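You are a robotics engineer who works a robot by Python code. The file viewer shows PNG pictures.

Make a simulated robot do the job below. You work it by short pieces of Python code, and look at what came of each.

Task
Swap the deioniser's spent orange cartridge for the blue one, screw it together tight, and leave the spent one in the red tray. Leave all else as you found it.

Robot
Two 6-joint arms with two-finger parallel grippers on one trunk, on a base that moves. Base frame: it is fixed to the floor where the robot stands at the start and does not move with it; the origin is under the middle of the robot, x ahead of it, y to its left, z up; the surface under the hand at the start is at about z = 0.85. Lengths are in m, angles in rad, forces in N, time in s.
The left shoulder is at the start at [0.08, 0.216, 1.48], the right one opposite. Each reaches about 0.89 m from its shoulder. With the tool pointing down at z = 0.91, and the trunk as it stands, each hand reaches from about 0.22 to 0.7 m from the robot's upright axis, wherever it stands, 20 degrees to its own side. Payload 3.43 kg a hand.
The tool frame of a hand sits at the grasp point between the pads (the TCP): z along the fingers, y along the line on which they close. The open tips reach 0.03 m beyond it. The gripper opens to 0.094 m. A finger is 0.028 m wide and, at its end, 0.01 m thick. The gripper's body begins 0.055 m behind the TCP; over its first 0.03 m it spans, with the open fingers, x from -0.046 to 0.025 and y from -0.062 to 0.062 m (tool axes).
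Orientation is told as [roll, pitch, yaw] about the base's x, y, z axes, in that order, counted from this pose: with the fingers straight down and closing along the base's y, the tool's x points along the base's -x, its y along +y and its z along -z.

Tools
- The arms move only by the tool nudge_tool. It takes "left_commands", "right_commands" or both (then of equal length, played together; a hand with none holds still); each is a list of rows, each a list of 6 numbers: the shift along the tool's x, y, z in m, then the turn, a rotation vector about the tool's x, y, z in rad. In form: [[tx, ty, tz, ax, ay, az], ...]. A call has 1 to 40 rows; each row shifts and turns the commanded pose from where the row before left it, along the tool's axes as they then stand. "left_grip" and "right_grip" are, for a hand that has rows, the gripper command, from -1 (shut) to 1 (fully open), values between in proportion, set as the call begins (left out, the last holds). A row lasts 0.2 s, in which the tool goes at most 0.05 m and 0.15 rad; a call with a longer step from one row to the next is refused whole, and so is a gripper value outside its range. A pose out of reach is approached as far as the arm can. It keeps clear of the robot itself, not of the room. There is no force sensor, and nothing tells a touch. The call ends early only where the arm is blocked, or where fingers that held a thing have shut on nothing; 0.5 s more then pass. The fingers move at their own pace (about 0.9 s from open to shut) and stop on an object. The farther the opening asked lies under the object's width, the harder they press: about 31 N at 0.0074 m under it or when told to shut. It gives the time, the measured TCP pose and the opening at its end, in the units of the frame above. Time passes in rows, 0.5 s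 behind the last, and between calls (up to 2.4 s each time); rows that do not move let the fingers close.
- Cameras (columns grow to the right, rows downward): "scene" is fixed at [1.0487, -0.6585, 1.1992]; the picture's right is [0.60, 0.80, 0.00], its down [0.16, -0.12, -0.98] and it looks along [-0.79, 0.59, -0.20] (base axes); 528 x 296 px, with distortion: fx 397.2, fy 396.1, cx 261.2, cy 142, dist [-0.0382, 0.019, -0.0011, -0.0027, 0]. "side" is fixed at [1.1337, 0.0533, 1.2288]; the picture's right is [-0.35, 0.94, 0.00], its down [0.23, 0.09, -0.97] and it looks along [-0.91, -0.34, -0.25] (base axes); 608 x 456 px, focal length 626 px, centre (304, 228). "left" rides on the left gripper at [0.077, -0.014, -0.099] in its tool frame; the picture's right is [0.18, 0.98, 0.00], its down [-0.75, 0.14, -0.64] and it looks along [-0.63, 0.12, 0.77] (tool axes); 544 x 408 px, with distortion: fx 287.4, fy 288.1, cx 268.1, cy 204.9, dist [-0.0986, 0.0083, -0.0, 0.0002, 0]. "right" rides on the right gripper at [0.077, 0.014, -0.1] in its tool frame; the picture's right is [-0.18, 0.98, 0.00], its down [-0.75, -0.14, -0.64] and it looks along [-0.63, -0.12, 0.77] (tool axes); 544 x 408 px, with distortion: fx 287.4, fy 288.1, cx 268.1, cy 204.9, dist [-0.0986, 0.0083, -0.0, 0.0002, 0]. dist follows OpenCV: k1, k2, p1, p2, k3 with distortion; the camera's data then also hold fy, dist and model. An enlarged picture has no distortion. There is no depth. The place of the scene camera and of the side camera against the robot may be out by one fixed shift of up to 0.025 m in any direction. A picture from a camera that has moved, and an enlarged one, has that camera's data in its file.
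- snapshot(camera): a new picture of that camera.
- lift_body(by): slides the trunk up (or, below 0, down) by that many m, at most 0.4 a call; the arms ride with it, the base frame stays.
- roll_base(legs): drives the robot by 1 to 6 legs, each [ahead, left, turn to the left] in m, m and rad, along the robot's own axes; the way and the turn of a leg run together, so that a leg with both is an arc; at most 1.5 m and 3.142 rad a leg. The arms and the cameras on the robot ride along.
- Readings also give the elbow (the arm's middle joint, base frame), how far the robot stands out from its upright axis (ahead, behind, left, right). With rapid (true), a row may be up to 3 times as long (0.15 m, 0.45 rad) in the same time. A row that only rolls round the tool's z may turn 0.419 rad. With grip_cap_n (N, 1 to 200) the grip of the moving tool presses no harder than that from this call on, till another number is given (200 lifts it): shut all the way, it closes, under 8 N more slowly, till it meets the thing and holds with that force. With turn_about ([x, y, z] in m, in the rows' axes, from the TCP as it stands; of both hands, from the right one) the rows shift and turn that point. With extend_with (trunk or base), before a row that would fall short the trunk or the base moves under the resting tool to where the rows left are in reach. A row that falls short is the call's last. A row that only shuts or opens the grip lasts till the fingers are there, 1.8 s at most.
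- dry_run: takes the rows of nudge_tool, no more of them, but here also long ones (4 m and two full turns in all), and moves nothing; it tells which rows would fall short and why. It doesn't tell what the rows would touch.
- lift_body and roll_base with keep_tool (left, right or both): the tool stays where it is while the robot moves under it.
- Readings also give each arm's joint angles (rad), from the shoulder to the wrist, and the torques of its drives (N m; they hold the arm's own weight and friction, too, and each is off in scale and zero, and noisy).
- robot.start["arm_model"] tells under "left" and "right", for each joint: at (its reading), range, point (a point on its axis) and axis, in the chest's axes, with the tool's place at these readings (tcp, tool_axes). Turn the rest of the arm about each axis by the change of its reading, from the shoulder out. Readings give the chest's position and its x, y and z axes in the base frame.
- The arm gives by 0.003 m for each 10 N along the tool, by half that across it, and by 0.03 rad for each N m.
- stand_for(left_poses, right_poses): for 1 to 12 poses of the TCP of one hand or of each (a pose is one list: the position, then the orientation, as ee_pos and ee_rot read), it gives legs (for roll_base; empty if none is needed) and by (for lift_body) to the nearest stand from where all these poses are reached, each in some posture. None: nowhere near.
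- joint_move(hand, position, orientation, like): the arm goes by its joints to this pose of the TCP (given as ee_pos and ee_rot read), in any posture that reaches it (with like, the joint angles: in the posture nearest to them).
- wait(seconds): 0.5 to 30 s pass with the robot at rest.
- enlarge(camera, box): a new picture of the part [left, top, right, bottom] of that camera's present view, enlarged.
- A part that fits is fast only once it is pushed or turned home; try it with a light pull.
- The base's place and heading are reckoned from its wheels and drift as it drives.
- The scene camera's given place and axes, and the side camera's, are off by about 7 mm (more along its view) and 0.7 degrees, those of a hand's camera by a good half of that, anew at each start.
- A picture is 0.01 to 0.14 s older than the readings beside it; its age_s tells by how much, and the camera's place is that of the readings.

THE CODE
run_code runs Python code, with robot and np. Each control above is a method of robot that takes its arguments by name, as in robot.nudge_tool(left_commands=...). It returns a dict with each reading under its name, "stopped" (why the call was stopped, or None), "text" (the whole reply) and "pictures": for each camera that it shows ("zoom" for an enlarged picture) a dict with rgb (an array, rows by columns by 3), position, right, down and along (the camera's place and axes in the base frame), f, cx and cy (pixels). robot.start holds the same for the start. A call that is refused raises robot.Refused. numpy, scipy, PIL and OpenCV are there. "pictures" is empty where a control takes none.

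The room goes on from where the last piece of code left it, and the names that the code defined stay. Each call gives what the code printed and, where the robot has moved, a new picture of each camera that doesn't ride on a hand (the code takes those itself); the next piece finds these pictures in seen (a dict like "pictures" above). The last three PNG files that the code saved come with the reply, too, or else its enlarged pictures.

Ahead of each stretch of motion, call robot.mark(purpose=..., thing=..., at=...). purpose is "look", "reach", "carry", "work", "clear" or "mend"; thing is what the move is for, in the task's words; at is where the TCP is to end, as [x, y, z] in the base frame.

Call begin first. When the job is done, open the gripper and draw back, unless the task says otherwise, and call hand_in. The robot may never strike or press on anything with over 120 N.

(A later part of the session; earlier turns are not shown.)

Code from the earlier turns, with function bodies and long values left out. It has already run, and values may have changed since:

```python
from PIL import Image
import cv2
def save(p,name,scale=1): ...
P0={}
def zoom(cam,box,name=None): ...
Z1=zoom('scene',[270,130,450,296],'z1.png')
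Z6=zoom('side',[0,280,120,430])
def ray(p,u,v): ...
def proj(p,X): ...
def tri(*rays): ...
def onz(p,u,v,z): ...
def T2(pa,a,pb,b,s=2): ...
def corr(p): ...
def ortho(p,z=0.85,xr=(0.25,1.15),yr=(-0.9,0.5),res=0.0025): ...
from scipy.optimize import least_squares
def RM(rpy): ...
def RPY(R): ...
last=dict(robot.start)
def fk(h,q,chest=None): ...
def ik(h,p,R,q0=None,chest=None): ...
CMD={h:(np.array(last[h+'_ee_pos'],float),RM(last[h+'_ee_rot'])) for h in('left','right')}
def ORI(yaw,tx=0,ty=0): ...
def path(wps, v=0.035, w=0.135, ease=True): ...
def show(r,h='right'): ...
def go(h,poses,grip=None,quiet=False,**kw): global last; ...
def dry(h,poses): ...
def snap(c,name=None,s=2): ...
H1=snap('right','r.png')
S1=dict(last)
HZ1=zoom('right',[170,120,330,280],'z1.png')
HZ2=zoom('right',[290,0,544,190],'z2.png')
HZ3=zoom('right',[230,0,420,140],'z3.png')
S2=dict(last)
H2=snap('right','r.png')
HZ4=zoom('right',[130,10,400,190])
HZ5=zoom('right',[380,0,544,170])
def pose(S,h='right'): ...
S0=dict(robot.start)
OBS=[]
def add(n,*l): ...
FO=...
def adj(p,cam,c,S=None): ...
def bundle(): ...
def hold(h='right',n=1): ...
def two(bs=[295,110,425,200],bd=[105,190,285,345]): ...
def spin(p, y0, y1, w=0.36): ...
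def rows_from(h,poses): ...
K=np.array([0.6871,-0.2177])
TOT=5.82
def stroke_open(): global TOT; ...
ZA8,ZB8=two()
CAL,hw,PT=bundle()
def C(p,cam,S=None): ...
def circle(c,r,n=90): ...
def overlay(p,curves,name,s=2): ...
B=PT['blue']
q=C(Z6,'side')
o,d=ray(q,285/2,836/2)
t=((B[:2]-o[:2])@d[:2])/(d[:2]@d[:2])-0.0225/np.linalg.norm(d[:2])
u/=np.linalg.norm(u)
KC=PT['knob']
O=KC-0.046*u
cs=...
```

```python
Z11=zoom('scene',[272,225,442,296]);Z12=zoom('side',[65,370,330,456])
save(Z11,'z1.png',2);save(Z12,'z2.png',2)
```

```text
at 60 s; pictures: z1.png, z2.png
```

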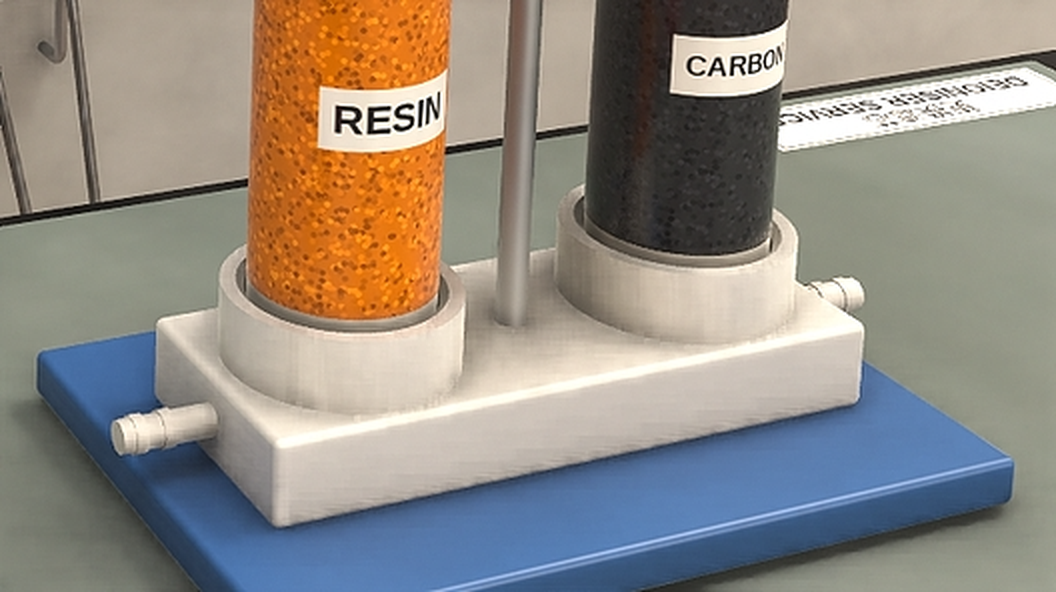

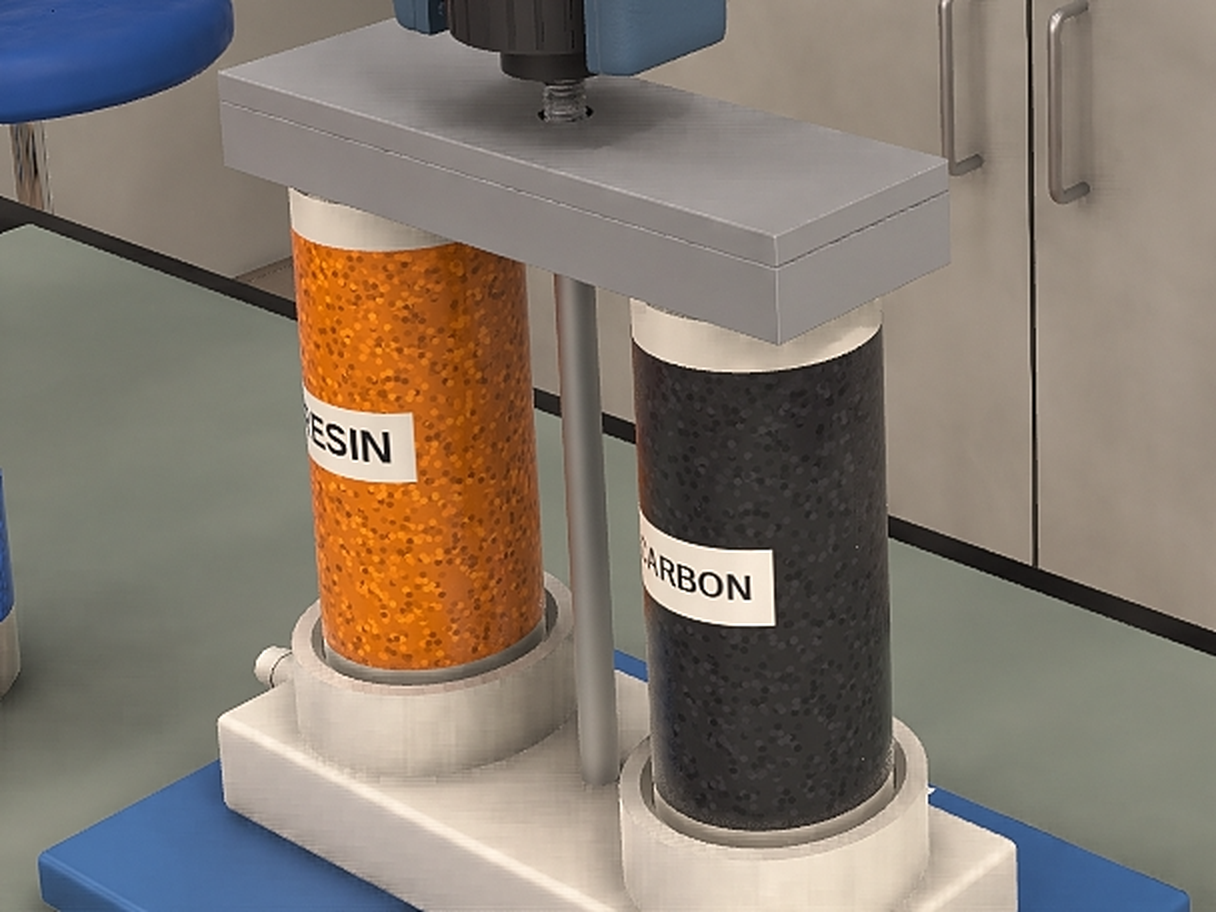

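```python
OBS[:]=[o for o in OBS if not o[0].startswith('plate') and o[2] is not H2]
add('knob',('right',HZ4,(548,580),S2));add('Y++',('right',HZ4,(91,192),S2));add('Y+-',('right',HZ4,(1012,532),S2));add('Y-+',('right',HZ4,(70,492),S2));add('blue',('right',HZ5,(717,718),S2))
add('P+-',('right',HZ5,(235,254),S2),('right',HZ3,(430,721),S1),('side',Z12,(40,859),None))
add('P--',('right',HZ3,(77,298),S1),('scene',Z11,(37,355),None))
add('P++',('scene',Z11,(1015,461),None));add('P-+',('side',Z12,(1190,895),None))
add('B+-',('scene',Z11,(277,443),None),('side',Z12,(218,718),None),('right',HZ4,(880,279),S2),('right',HZ3,(436,625),S1))
add('B--',('scene',Z11,(156,320),None),('right',HZ3,(262,402),S1))
add('B++',('scene',Z11,(865,322),None),('right',HZ4,(260,22),S2));add('B-+',('side',Z12,(1017,843),None))
add('rod',('scene',Z11,(512,320),None),('side',Z12,(599,777),None))
FO+= [('right',HZ4,(795,527),S2,'right',1,1),('right',HZ4,(274,615),S2,'right',1,-1),('right',HZ4,(338,775),S2,'right',-1,-1),('right',HZ1,(137,168),S1,'right',1,-1),('right',HZ1,(233,374),S1,'right',-1,-1),('right',HZ2,(243,564),S1,'right',1,1)]
STS=[S0,S1,S2]
def sid(S): return [i for i,s in enumerate(STS) if s is S][0]
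def model(x):
    cx,cy,yaw=x[:3];a=np.array([np.cos(yaw),np.sin(yaw),0]);b=np.array([-a[1],a[0],0]);c=np.array([cx,cy,0]);X={}
    for i,L in enumerate('YBP'):
        w,l,z=x[3+3*i:6+3*i]
        for s1,n1 in((1,'+'),(-1,'-')):
            for s2,n2 in((1,'+'),(-1,'-')): X[L+n1+n2]=c+a*(s1*w+(x[17] if L=='P' else 0))+b*s2*l+[0,0,z]
    X['knob']=c+[0,0,x[12]];X['rod']=c+[0,0,x[13]];X['blue']=x[14:17];return X
def f(x,verbose=False):
    Cc=dict(scene=x[0:6],side=x[6:12],right=x[12:18]);hw=x[18];X=model(x[19:37]);dS=x[37:].reshape(-1,6);res=[]
    def e(q,P,uv,s): return (proj(q,P)[0]-uv)/q['f']*((P-q['position'])@q['along'])/s
    for n,cam,p,uv,S in OBS:
        q=adj(p,cam,Cc[cam],S)
        if cam=='right': q=adj(q,'x',dS[sid(S)])
        res+=list(e(q,X[n],uv,0.0003 if n[0] in 'Yk' else 0.0006))
        if verbose and max(np.abs(res[-2:]))>2: print(n,cam,res[-2:])
    for cam,p,uv,S,h,sx,sy in FO:
        P,R=pose(S,h)
        if cam!='right': P=P+dS[sid(S) if h=='right' else 3][:3]
        res+=list(e(adj(p,cam,Cc[cam],S),P+R@[sx*hw,sy*(S[h+'_grip_width']/2+0.0003),0.03],np.array(uv)/2.,0.0005))
        if verbose and max(np.abs(res[-2:]))>2: print('f',cam,uv,res[-2:])
    for cam in('scene','side'): res+=list(Cc[cam][:3]/0.02)+list(Cc[cam][3:]/0.012)
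    res+=list(Cc['right'][:3]/0.003)+list(Cc['right'][3:]/0.006)+list((dS/[.0008,.0008,.0008,.002,.002,.002]).ravel())
    return np.array(res)
x0=np.r_[CAL['scene'],CAL['side'],CAL['right'],0.013,0.688,-0.217,-0.286,0.0225,0.074,1.035,0.031,0.08,0.896,0.062,0.1,0.874,1.059,0.896,PT['blue'],0,np.zeros(24)]
s=least_squares(f,x0,x_scale=0.01);f(s.x,True);print(np.sqrt(np.mean(s.fun**2)))
CAL=dict(scene=s.x[0:6],side=s.x[6:12],right=s.x[12:18]);print(CAL,s.x[18]);print(s.x[19:37]);print(s.x[37:].reshape(-1,6));PT=model(s.x[19:37]);DS=s.x[37:].reshape(-1,6);YAW=s.x[21]
B=PT['blue'];q=C(Z6,'side');o,d=ray(q,285/2,836/2);t=((B[:2]-o[:2])@d[:2])/(d[:2]@d[:2])-0.021/np.linalg.norm(d[:2]);print('blue bottom',o+t*d)
def zat(q,uv,P):
    o,d=ray(q,uv[0]/2,uv[1]/2);t=((P[:2]-o[:2])@d[:2])/(d[:2]@d[:2]);return o+t*d
print('plate bottom',zat(C(Z11,'scene'),(1012,501),PT['P++']),zat(C(Z11,'scene'),(37,391),PT['P--']),zat(C(Z12,'side'),(42,905),PT['P+-']))
print('mat corner',tri(ray(C(Z6,'side'),437/2,159/2),ray(C(P0['right'],'right',S0),53,123),ray(C(H1,'right',S1),39/2,343/2)))
```

```text
f right (795, 527) [np.float64(-1.0451906902420522), np.float64(2.7130691409940693)]
f right (274, 615) [np.float64(0.794169278628409), np.float64(2.811727045175942)]
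f right (338, 775) [np.float64(0.4311835818208203), np.float64(2.0640188888495365)]
f right (137, 168) [np.float64(0.18478680984816276), np.float64(-4.062579825558397)]
f right (233, 374) [np.float64(0.3969374840792349), np.float64(-3.6857438393749624)]
f right (243, 564) [np.float64(-0.247829876811531), np.float64(-4.046796609433753)]
0.8626055354904134
{'scene': array([-0.0031, -0.0003, -0.0208,  0.0049,  0.0047,  0.0042]), 'side': array([-0.0023,  0.0002, -0.0182, -0.0061, -0.0004, -0.0076]), 'right': array([-0.0011,  0.0008,  0.0006, -0.003 , -0.0068, -0.0023])} 0.013512020261564749
[ 0.6866 -0.2174 -0.2837  0.0226  0.0739  1.0339  0.031   0.0809  0.8945  0.0635  0.0986  0.872   1.0578  0.8948  0.6587 -0.4159  0.991   0.0001]
[[ 0.0004  0.0009  0.0004  0.     -0.     -0.    ]
 [ 0.0001  0.0004  0.0001 -0.0005  0.001  -0.0005]
 [-0.0004 -0.0001 -0.0005 -0.0008  0.0059  0.0006]
 [-0.0001 -0.0011  0.0001  0.      0.      0.    ]]
blue bottom [ 0.6754 -0.4028  0.8599]
plate bottom [ 0.7757 -0.1403  0.8619] [ 0.5978 -0.2945  0.8617] [ 0.7204 -0.3301  0.8613]
mat corner (array([ 0.4044, -0.5987,  0.858 ]), [0.0007107000225058519, 0.0011649571993927786, 0.0014711236279247464])
at 60 s; pictures: none, as the robot has not moved
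```

```python
KS=[0.515,-0.445,0.8955,1.6]
w=[list(CMD['right'][0])+[2.92],[K[0],K[1],1.098,2.92],[0.64,-0.26,1.103,2.62],[0.56,-0.365,1.035,2.1],[KS[0],KS[1],0.925,1.6]]
ps=path(w,v=0.03)
ps=ps[:-2]+[(np.array([KS[0],KS[1],z]),ORI(1.6)) for z in (0.928,0.912,0.902,0.897,0.8955)]
q=None
for p,R in ps:
    q,e=ik('right',p,R,q);print(p,q,round(e,4))
dry('right',ps)
```

```text
[ 0.6871 -0.2177  1.0871] [ 0.0043  0.8204  0.      0.9681  0.     -1.7883 -2.9243] 0.0
[ 0.6812 -0.2227  1.1004] [ 0.0126  0.8045  0.      1.0407  0.     -1.8449 -2.8949] 0.0
[ 0.6603 -0.2407  1.1024] [ 0.0441  0.7353 -0.      1.1777  0.0001 -1.9127 -2.7938] 0.0
[ 0.6396 -0.2605  1.103 ] [ 0.0807  0.6749  0.      1.2912  0.0001 -1.9659 -2.698 ] 0.0
[ 0.6204 -0.2821  1.098 ] [ 0.1232  0.6212 -0.      1.3723  0.0001 -1.9933 -2.6216] 0.0
[ 0.6034 -0.3033  1.0866] [ 0.1666  0.5719 -0.      1.422   0.0001 -1.9937 -2.563 ] 0.0
[ 0.5882 -0.3236  1.0717] [ 0.2099  0.5278  0.      1.4491  0.0001 -1.9767 -2.5132] 0.0
[ 0.5743 -0.3434  1.0548] [ 0.2533  0.4893  0.      1.4589  0.0001 -1.948  -2.4645] 0.0
[ 0.5613 -0.3629  1.0369] [ 0.2972  0.4566  0.      1.4547  0.0001 -1.9112 -2.4088] 0.0
[ 0.5494 -0.3819  1.0179] [ 0.3407  0.43   -0.      1.4365  0.0001 -1.8664 -2.344 ] 0.0
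[ 0.5387 -0.3995  0.9968] [ 0.3814  0.4096 -0.      1.402   0.0001 -1.8114 -2.28  ] 0.0
[ 0.5293 -0.4159  0.9741] [ 0.4191  0.3967  0.      1.3508  0.0001 -1.7473 -2.216 ] 0.0
[ 0.5214 -0.431   0.9501] [ 0.4537  0.3925 -0.      1.2821  0.0001 -1.6744 -2.1513] 0.0
[ 0.515 -0.445  0.928] [ 0.485   0.3978  0.      1.2045  0.0001 -1.6022 -2.085 ] 0.0
[ 0.515 -0.445  0.912] [ 0.485   0.4038 -0.      1.1449  0.0001 -1.5485 -2.085 ] 0.0
[ 0.515 -0.445  0.902] [ 0.485   0.4092 -0.      1.1048  0.0001 -1.5138 -2.085 ] 0.0
[ 0.515 -0.445  0.897] [ 0.485   0.4124 -0.      1.0838  0.0001 -1.4961 -2.085 ] 0.0
[ 0.515  -0.445   0.8955] [ 0.485   0.4135 -0.      1.0774  0.0001 -1.4907 -2.085 ] 0.0
every row is in reach
at 60 s; pictures: scene, side
```

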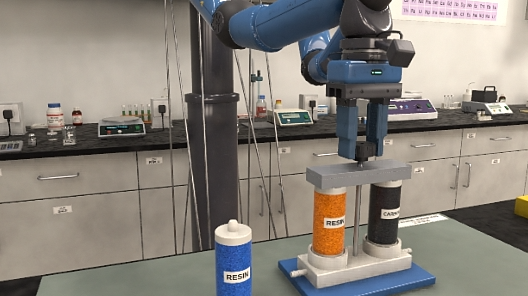

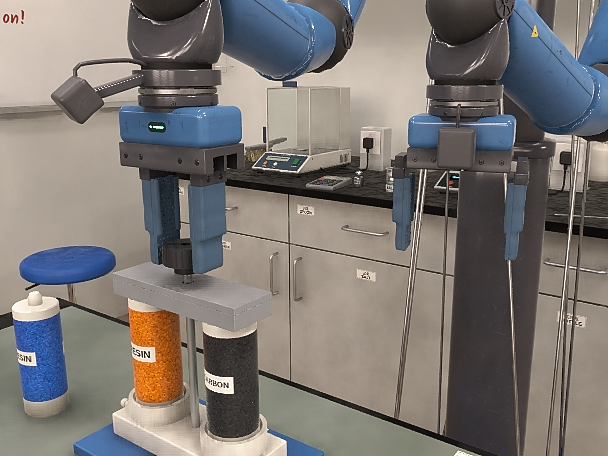

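```python
ps=[(np.array([K[0],K[1],1.085]),ORI(2.92)),(np.array([K[0],K[1],1.098]),ORI(2.92)),(np.array([0.679,-0.2245,1.103]),ORI(2.88))]+ps[2:]
robot.mark(purpose='carry',thing="the clamp knob, to the mat",at=KS[:3])
go('right',ps)
SKS=dict(last)
def around(cam,P,hw=45):
    u,v=proj(C(P0[cam],cam),P)[0];H,W=P0[cam]['rgb'].shape[:2];hh=hw*H/W
    u=min(max(u,hw),W-hw);v=min(max(v,hh),H-hh)
    return [int(u-hw),int(v-hh),int(u+hw),int(v+hh)]
def look(P,hs=50,hd=60): return two(around('scene',P,hs),around('side',P,hd))
a,b=look([KS[0],KS[1],0.88])
```

```text
t 64.1 stop None pos [0.5136, -0.4432, 0.8961] rot [0.0, 0.0, 1.588] w 0.0382 err [-0.0014  0.0018  0.0006] rerr [ 0.     0.    -0.012]
   q [0.483, 0.401, 0.0, 1.103, -0.002, -1.503, -2.072] tau [0.59, 16.7, 0.08, 6.91, -0.06, 0.0, -0.07] chest [-0.0012, 0.0001, 1.4796]
at 64 s; pictures: scene, side, z1.png, z2.png
```

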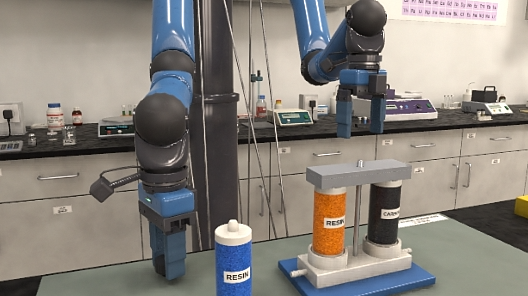

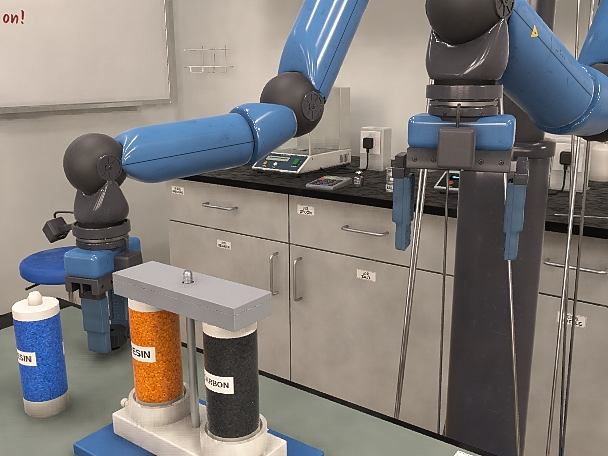

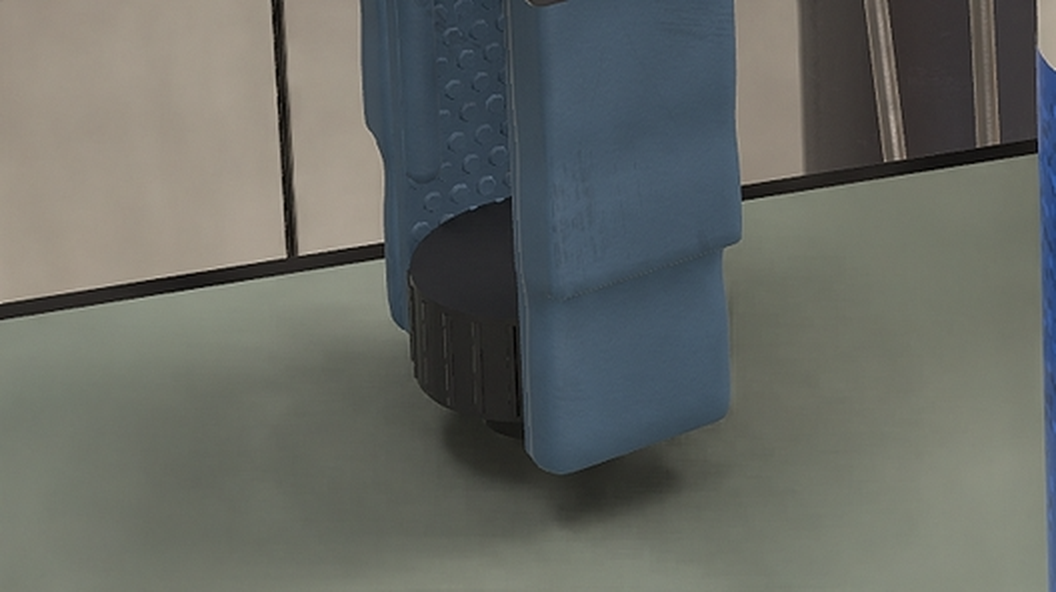

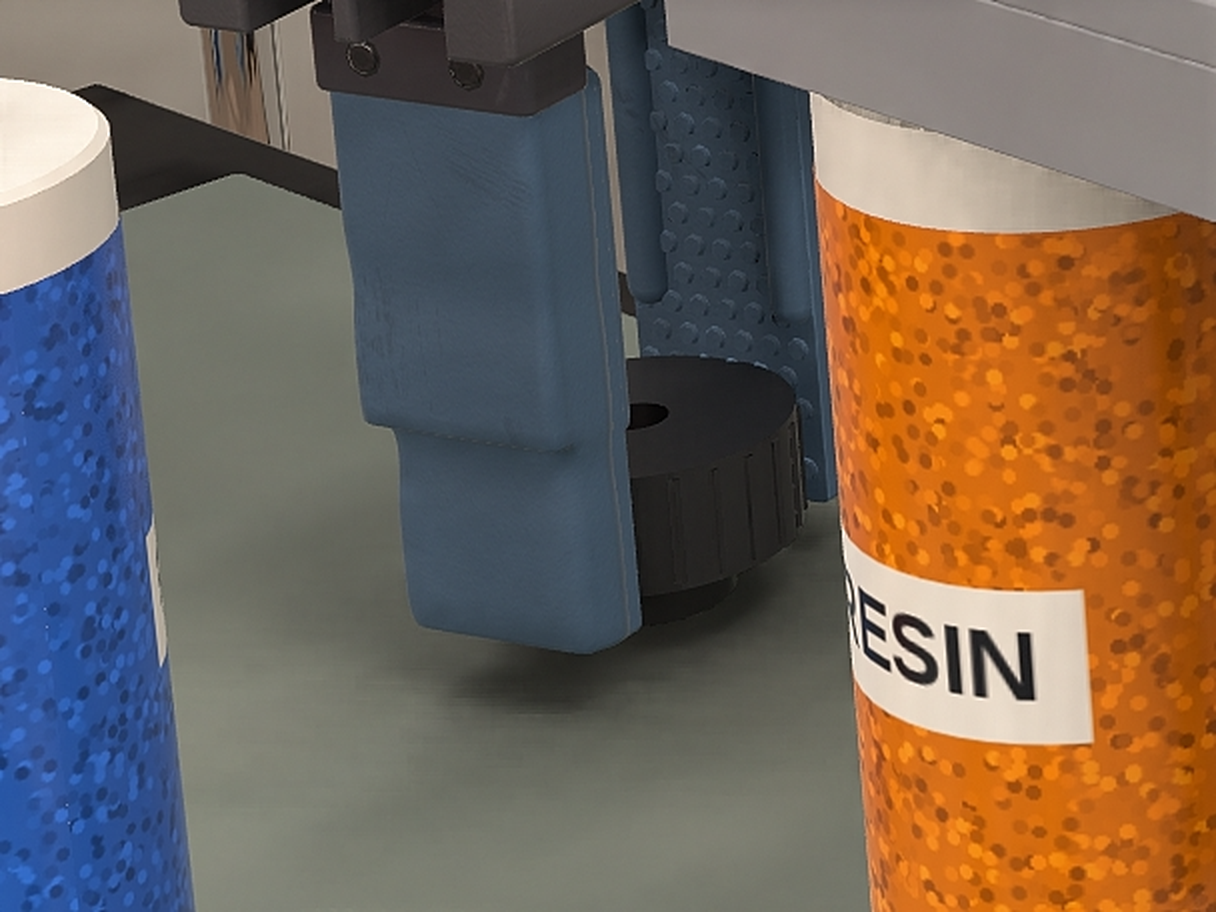

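```python
KS[2]=0.8933
go('right',[(np.array(KS[:3]),ORI(1.6))])
a2,b2=look([KS[0],KS[1],0.88])
ROD_s=zoom('scene',around('scene',[0.6866,-0.2174,1.04],44));ROD_d=zoom('side',around('side',[0.6866,-0.2174,1.04],50));save(ROD_d,'z3.png',2)
```

```text
t 64.7 stop None pos [0.5139, -0.4443, 0.8947] rot [0.0, 0.0, 1.59] w 0.0382 err [-0.0011  0.0007  0.0014] rerr [ 0.    0.   -0.01]
   q [0.483, 0.401, 0.0, 1.096, -0.002, -1.497, -2.073] tau [0.41, 17.14, 0.07, 6.48, -0.05, -0.06, -0.05] chest [-0.0012, 0.0001, 1.4796]
at 65 s; pictures: scene, side, z1.png, z2.png, z3.png
```

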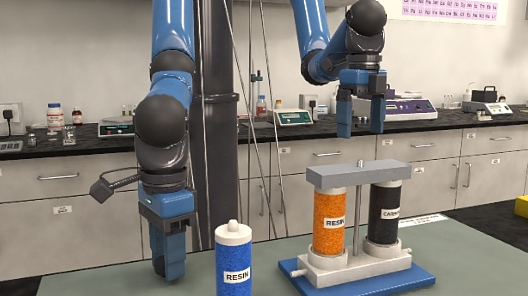

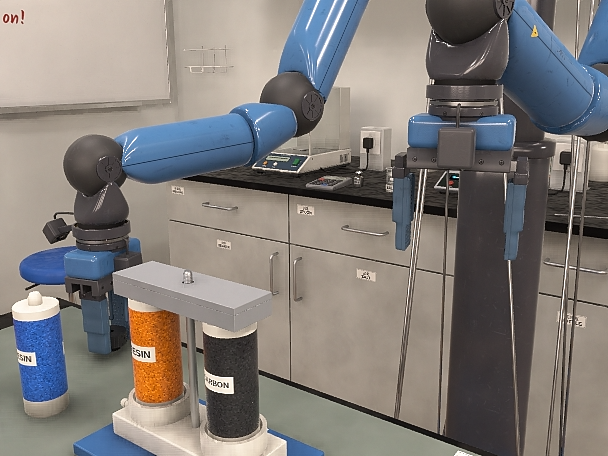

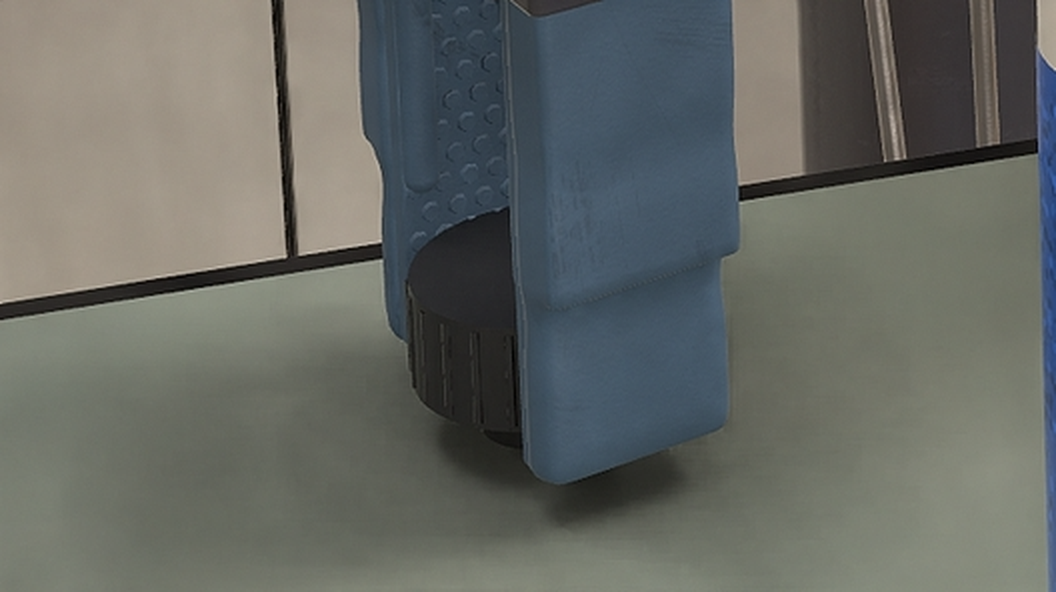

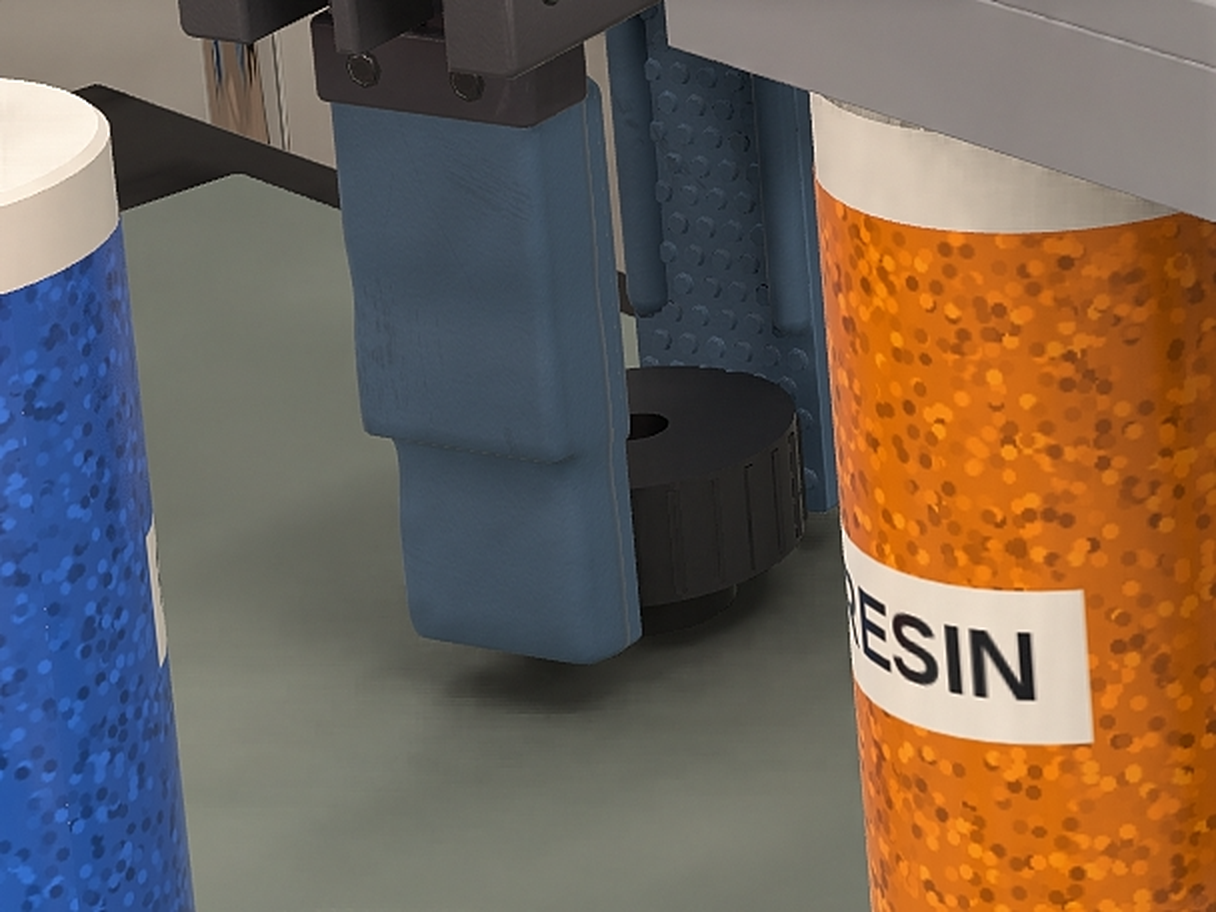

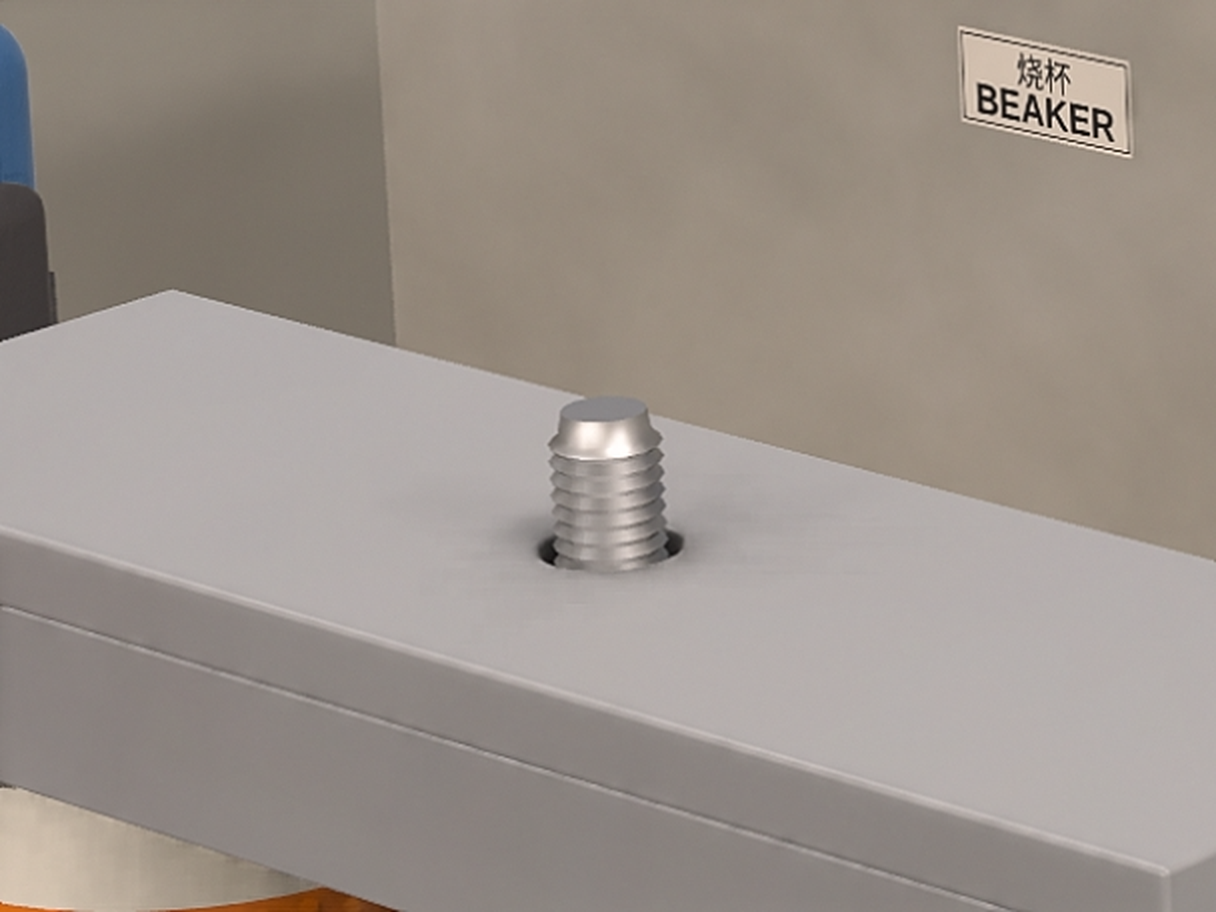

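```python
SKS=dict(last)
robot.mark(purpose='clear',thing="the clamp knob",at=[KS[0],KS[1],KS[2]])
go('right',hold(),grip=0.5)
a3,b3=look([KS[0],KS[1],0.88]);save(b3,'z3.png',2)
YG=[0.687,-0.2175,1.0468,YAW+np.pi/2]
w=[KS,[KS[0]+0.002,KS[1]+0.003,0.935,1.6],[0.565,-0.36,1.04,1.45],[0.635,-0.27,1.09,1.33],[0.683,-0.222,1.08,YG[3]],YG]
ps=path(w,v=0.03)
for p,R in ps: print(p,ik('right',p,R)[0][5].round(2))
```

```text
t 65.7 stop None pos [0.5144, -0.4443, 0.8938] rot [0.0, 0.0, 1.59] w 0.0703 err [-0.0006  0.0007  0.0005] rerr [ 0.    0.   -0.01]
   q [0.483, 0.4, 0.0, 1.098, -0.002, -1.497, -2.073] tau [0.76, 16.79, 0.05, 6.59, -0.04, -0.03, -0.07] chest [-0.0011, 0.0003, 1.4796]
[ 0.5151 -0.4448  0.9032] -1.52
[ 0.5161 -0.4434  0.923 ] -1.59
[ 0.5196 -0.4377  0.9518] -1.68
[ 0.5272 -0.4239  0.977 ] -1.75
[ 0.5373 -0.4061  0.9986] -1.81
[ 0.5486 -0.3864  1.0178] -1.86
[ 0.5612 -0.3659  1.0353] -1.9
[ 0.575  -0.3453  1.0518] -1.94
[ 0.5901 -0.3248  1.0672] -1.96
[ 0.6065 -0.3037  1.0802] -1.97
[ 0.6247 -0.2818  1.0886] -1.96
[ 0.6446 -0.2597  1.0896] -1.92
[ 0.6657 -0.2389  1.0868] -1.86
[ 0.6844 -0.2205  1.0762] -1.77
[ 0.6867 -0.2178  1.0567] -1.7
[ 0.687  -0.2175  1.0468] -1.67
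at 66 s; pictures: scene, side, z1.png, z2.png, z3.png
```

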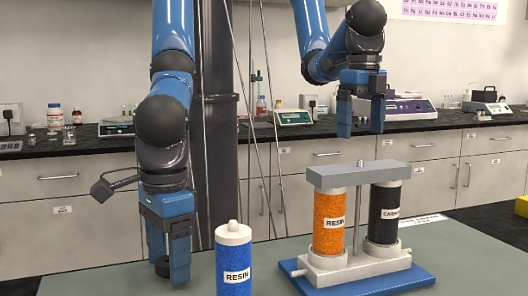

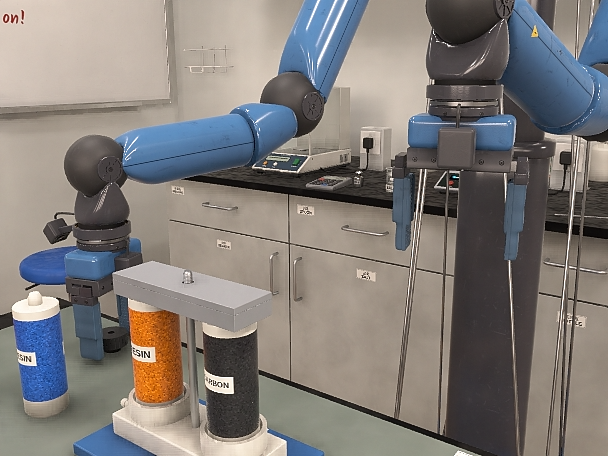

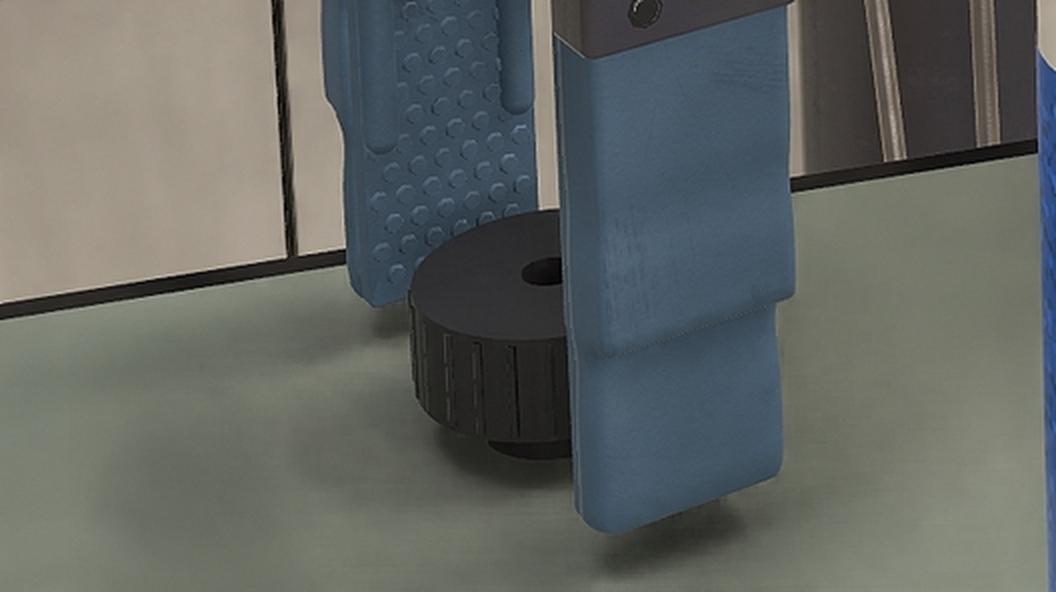

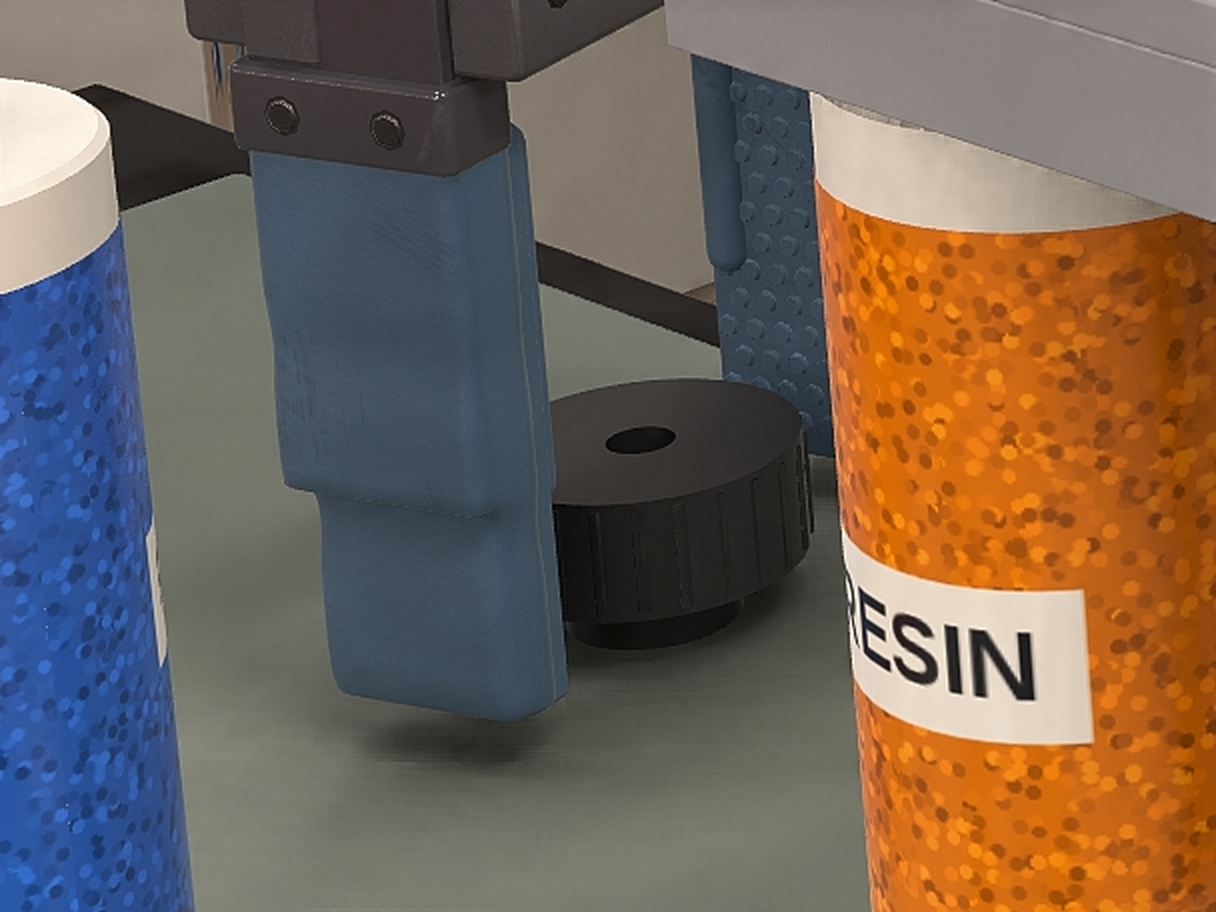

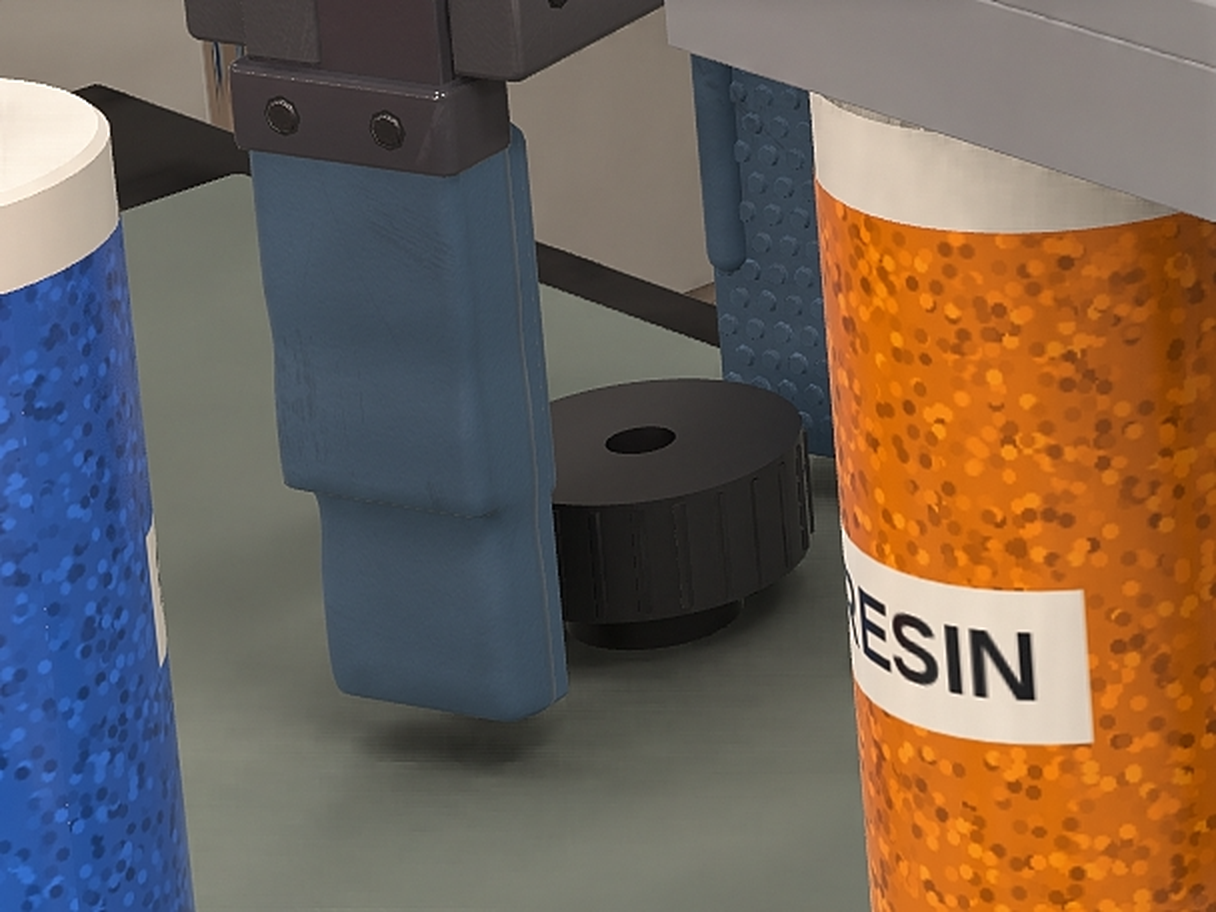

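```python
KNOB_REST=(a3,b3)
robot.mark(purpose='reach',thing="the deioniser's top yoke",at=YG[:3])
go('right',ps)
ZY=two()
HY=zoom('right',[130,60,400,290]);save(HY,'z3.png',2)
```

```text
t 69.4 stop None pos [0.6857, -0.2174, 1.0478] rot [0.0, 0.0, 1.278] w 0.0703 err [-0.0013  0.0001  0.001 ] rerr [ 0.      0.     -0.0091]
   q [0.003, 0.801, 0.0, 0.885, 0.0, -1.682, -1.281] tau [0.99, 22.38, 0.1, 6.86, 0.0, -0.14, -0.12] chest [-0.0011, 0.0002, 1.4796]
at 69 s; pictures: scene, side, z1.png, z2.png, z3.png
```

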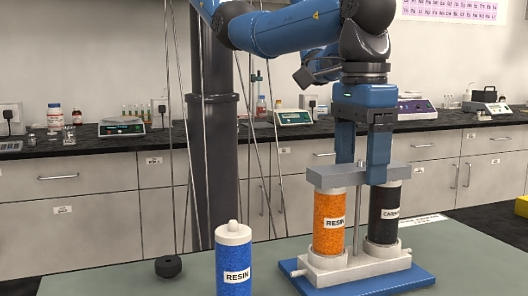

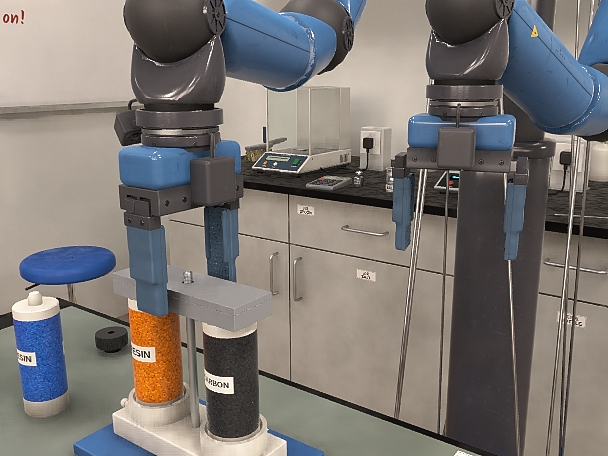

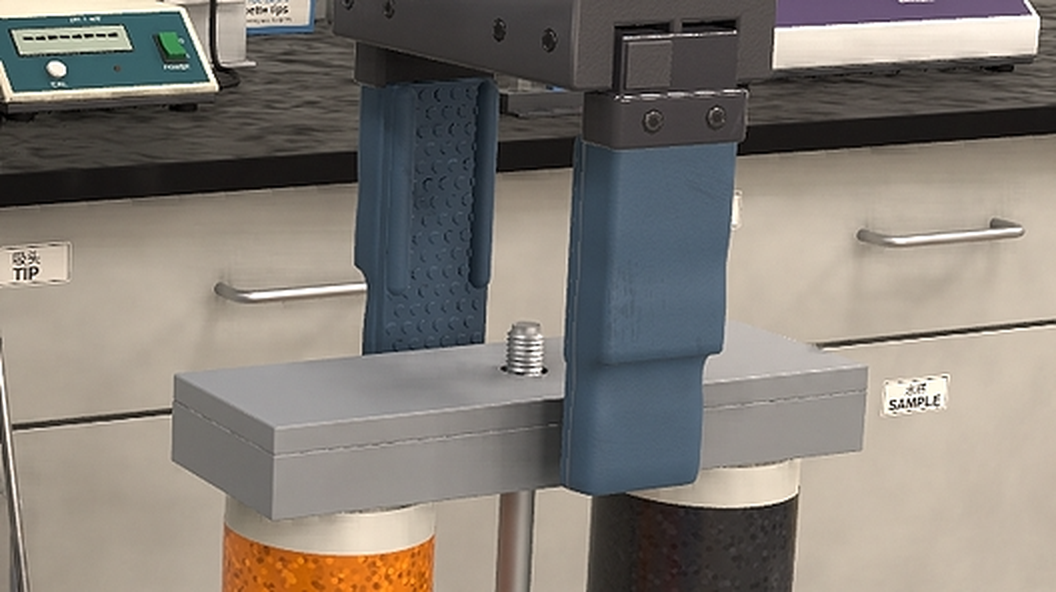

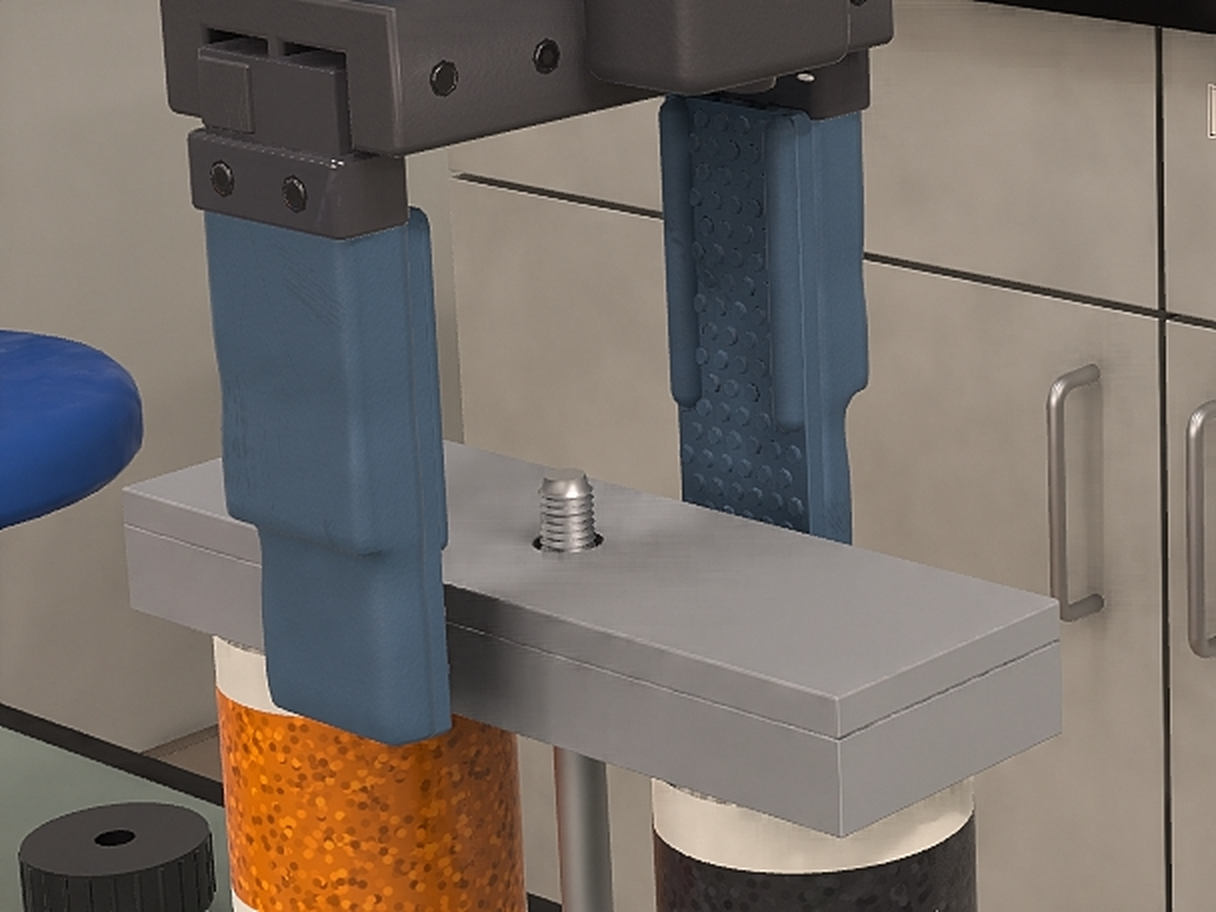

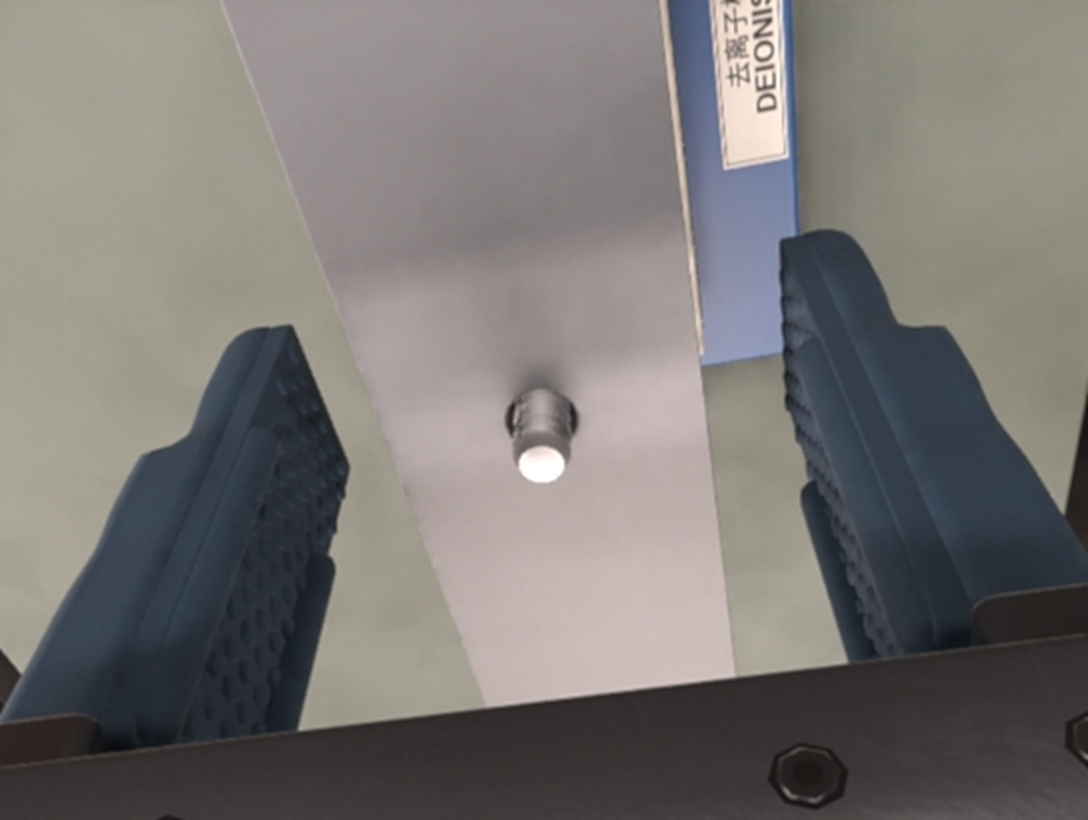

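```python
YG[3]+=0.006
go('right',[(np.array(YG[:3]),ORI(YG[3]))],grip=-1)
SYG=dict(last)
ZYG=two()
HYG=zoom('right',[130,60,400,290]);save(HYG,'z3.png',2)
```

```text
t 70.9 stop None pos [0.686, -0.2171, 1.0478] rot [-0.003, 0.0, 1.288] w 0.0459 err [-0.001   0.0004  0.001 ] rerr [-0.0008 -0.0029 -0.0051]
   q [0.003, 0.805, 0.0, 0.878, 0.0, -1.681, -1.292] tau [0.62, 22.52, 0.3, 6.43, 0.03, 0.02, -0.06] chest [0.0013, 0.0008, 1.479]
at 71 s; pictures: scene, side, z1.png, z2.png, z3.png
```

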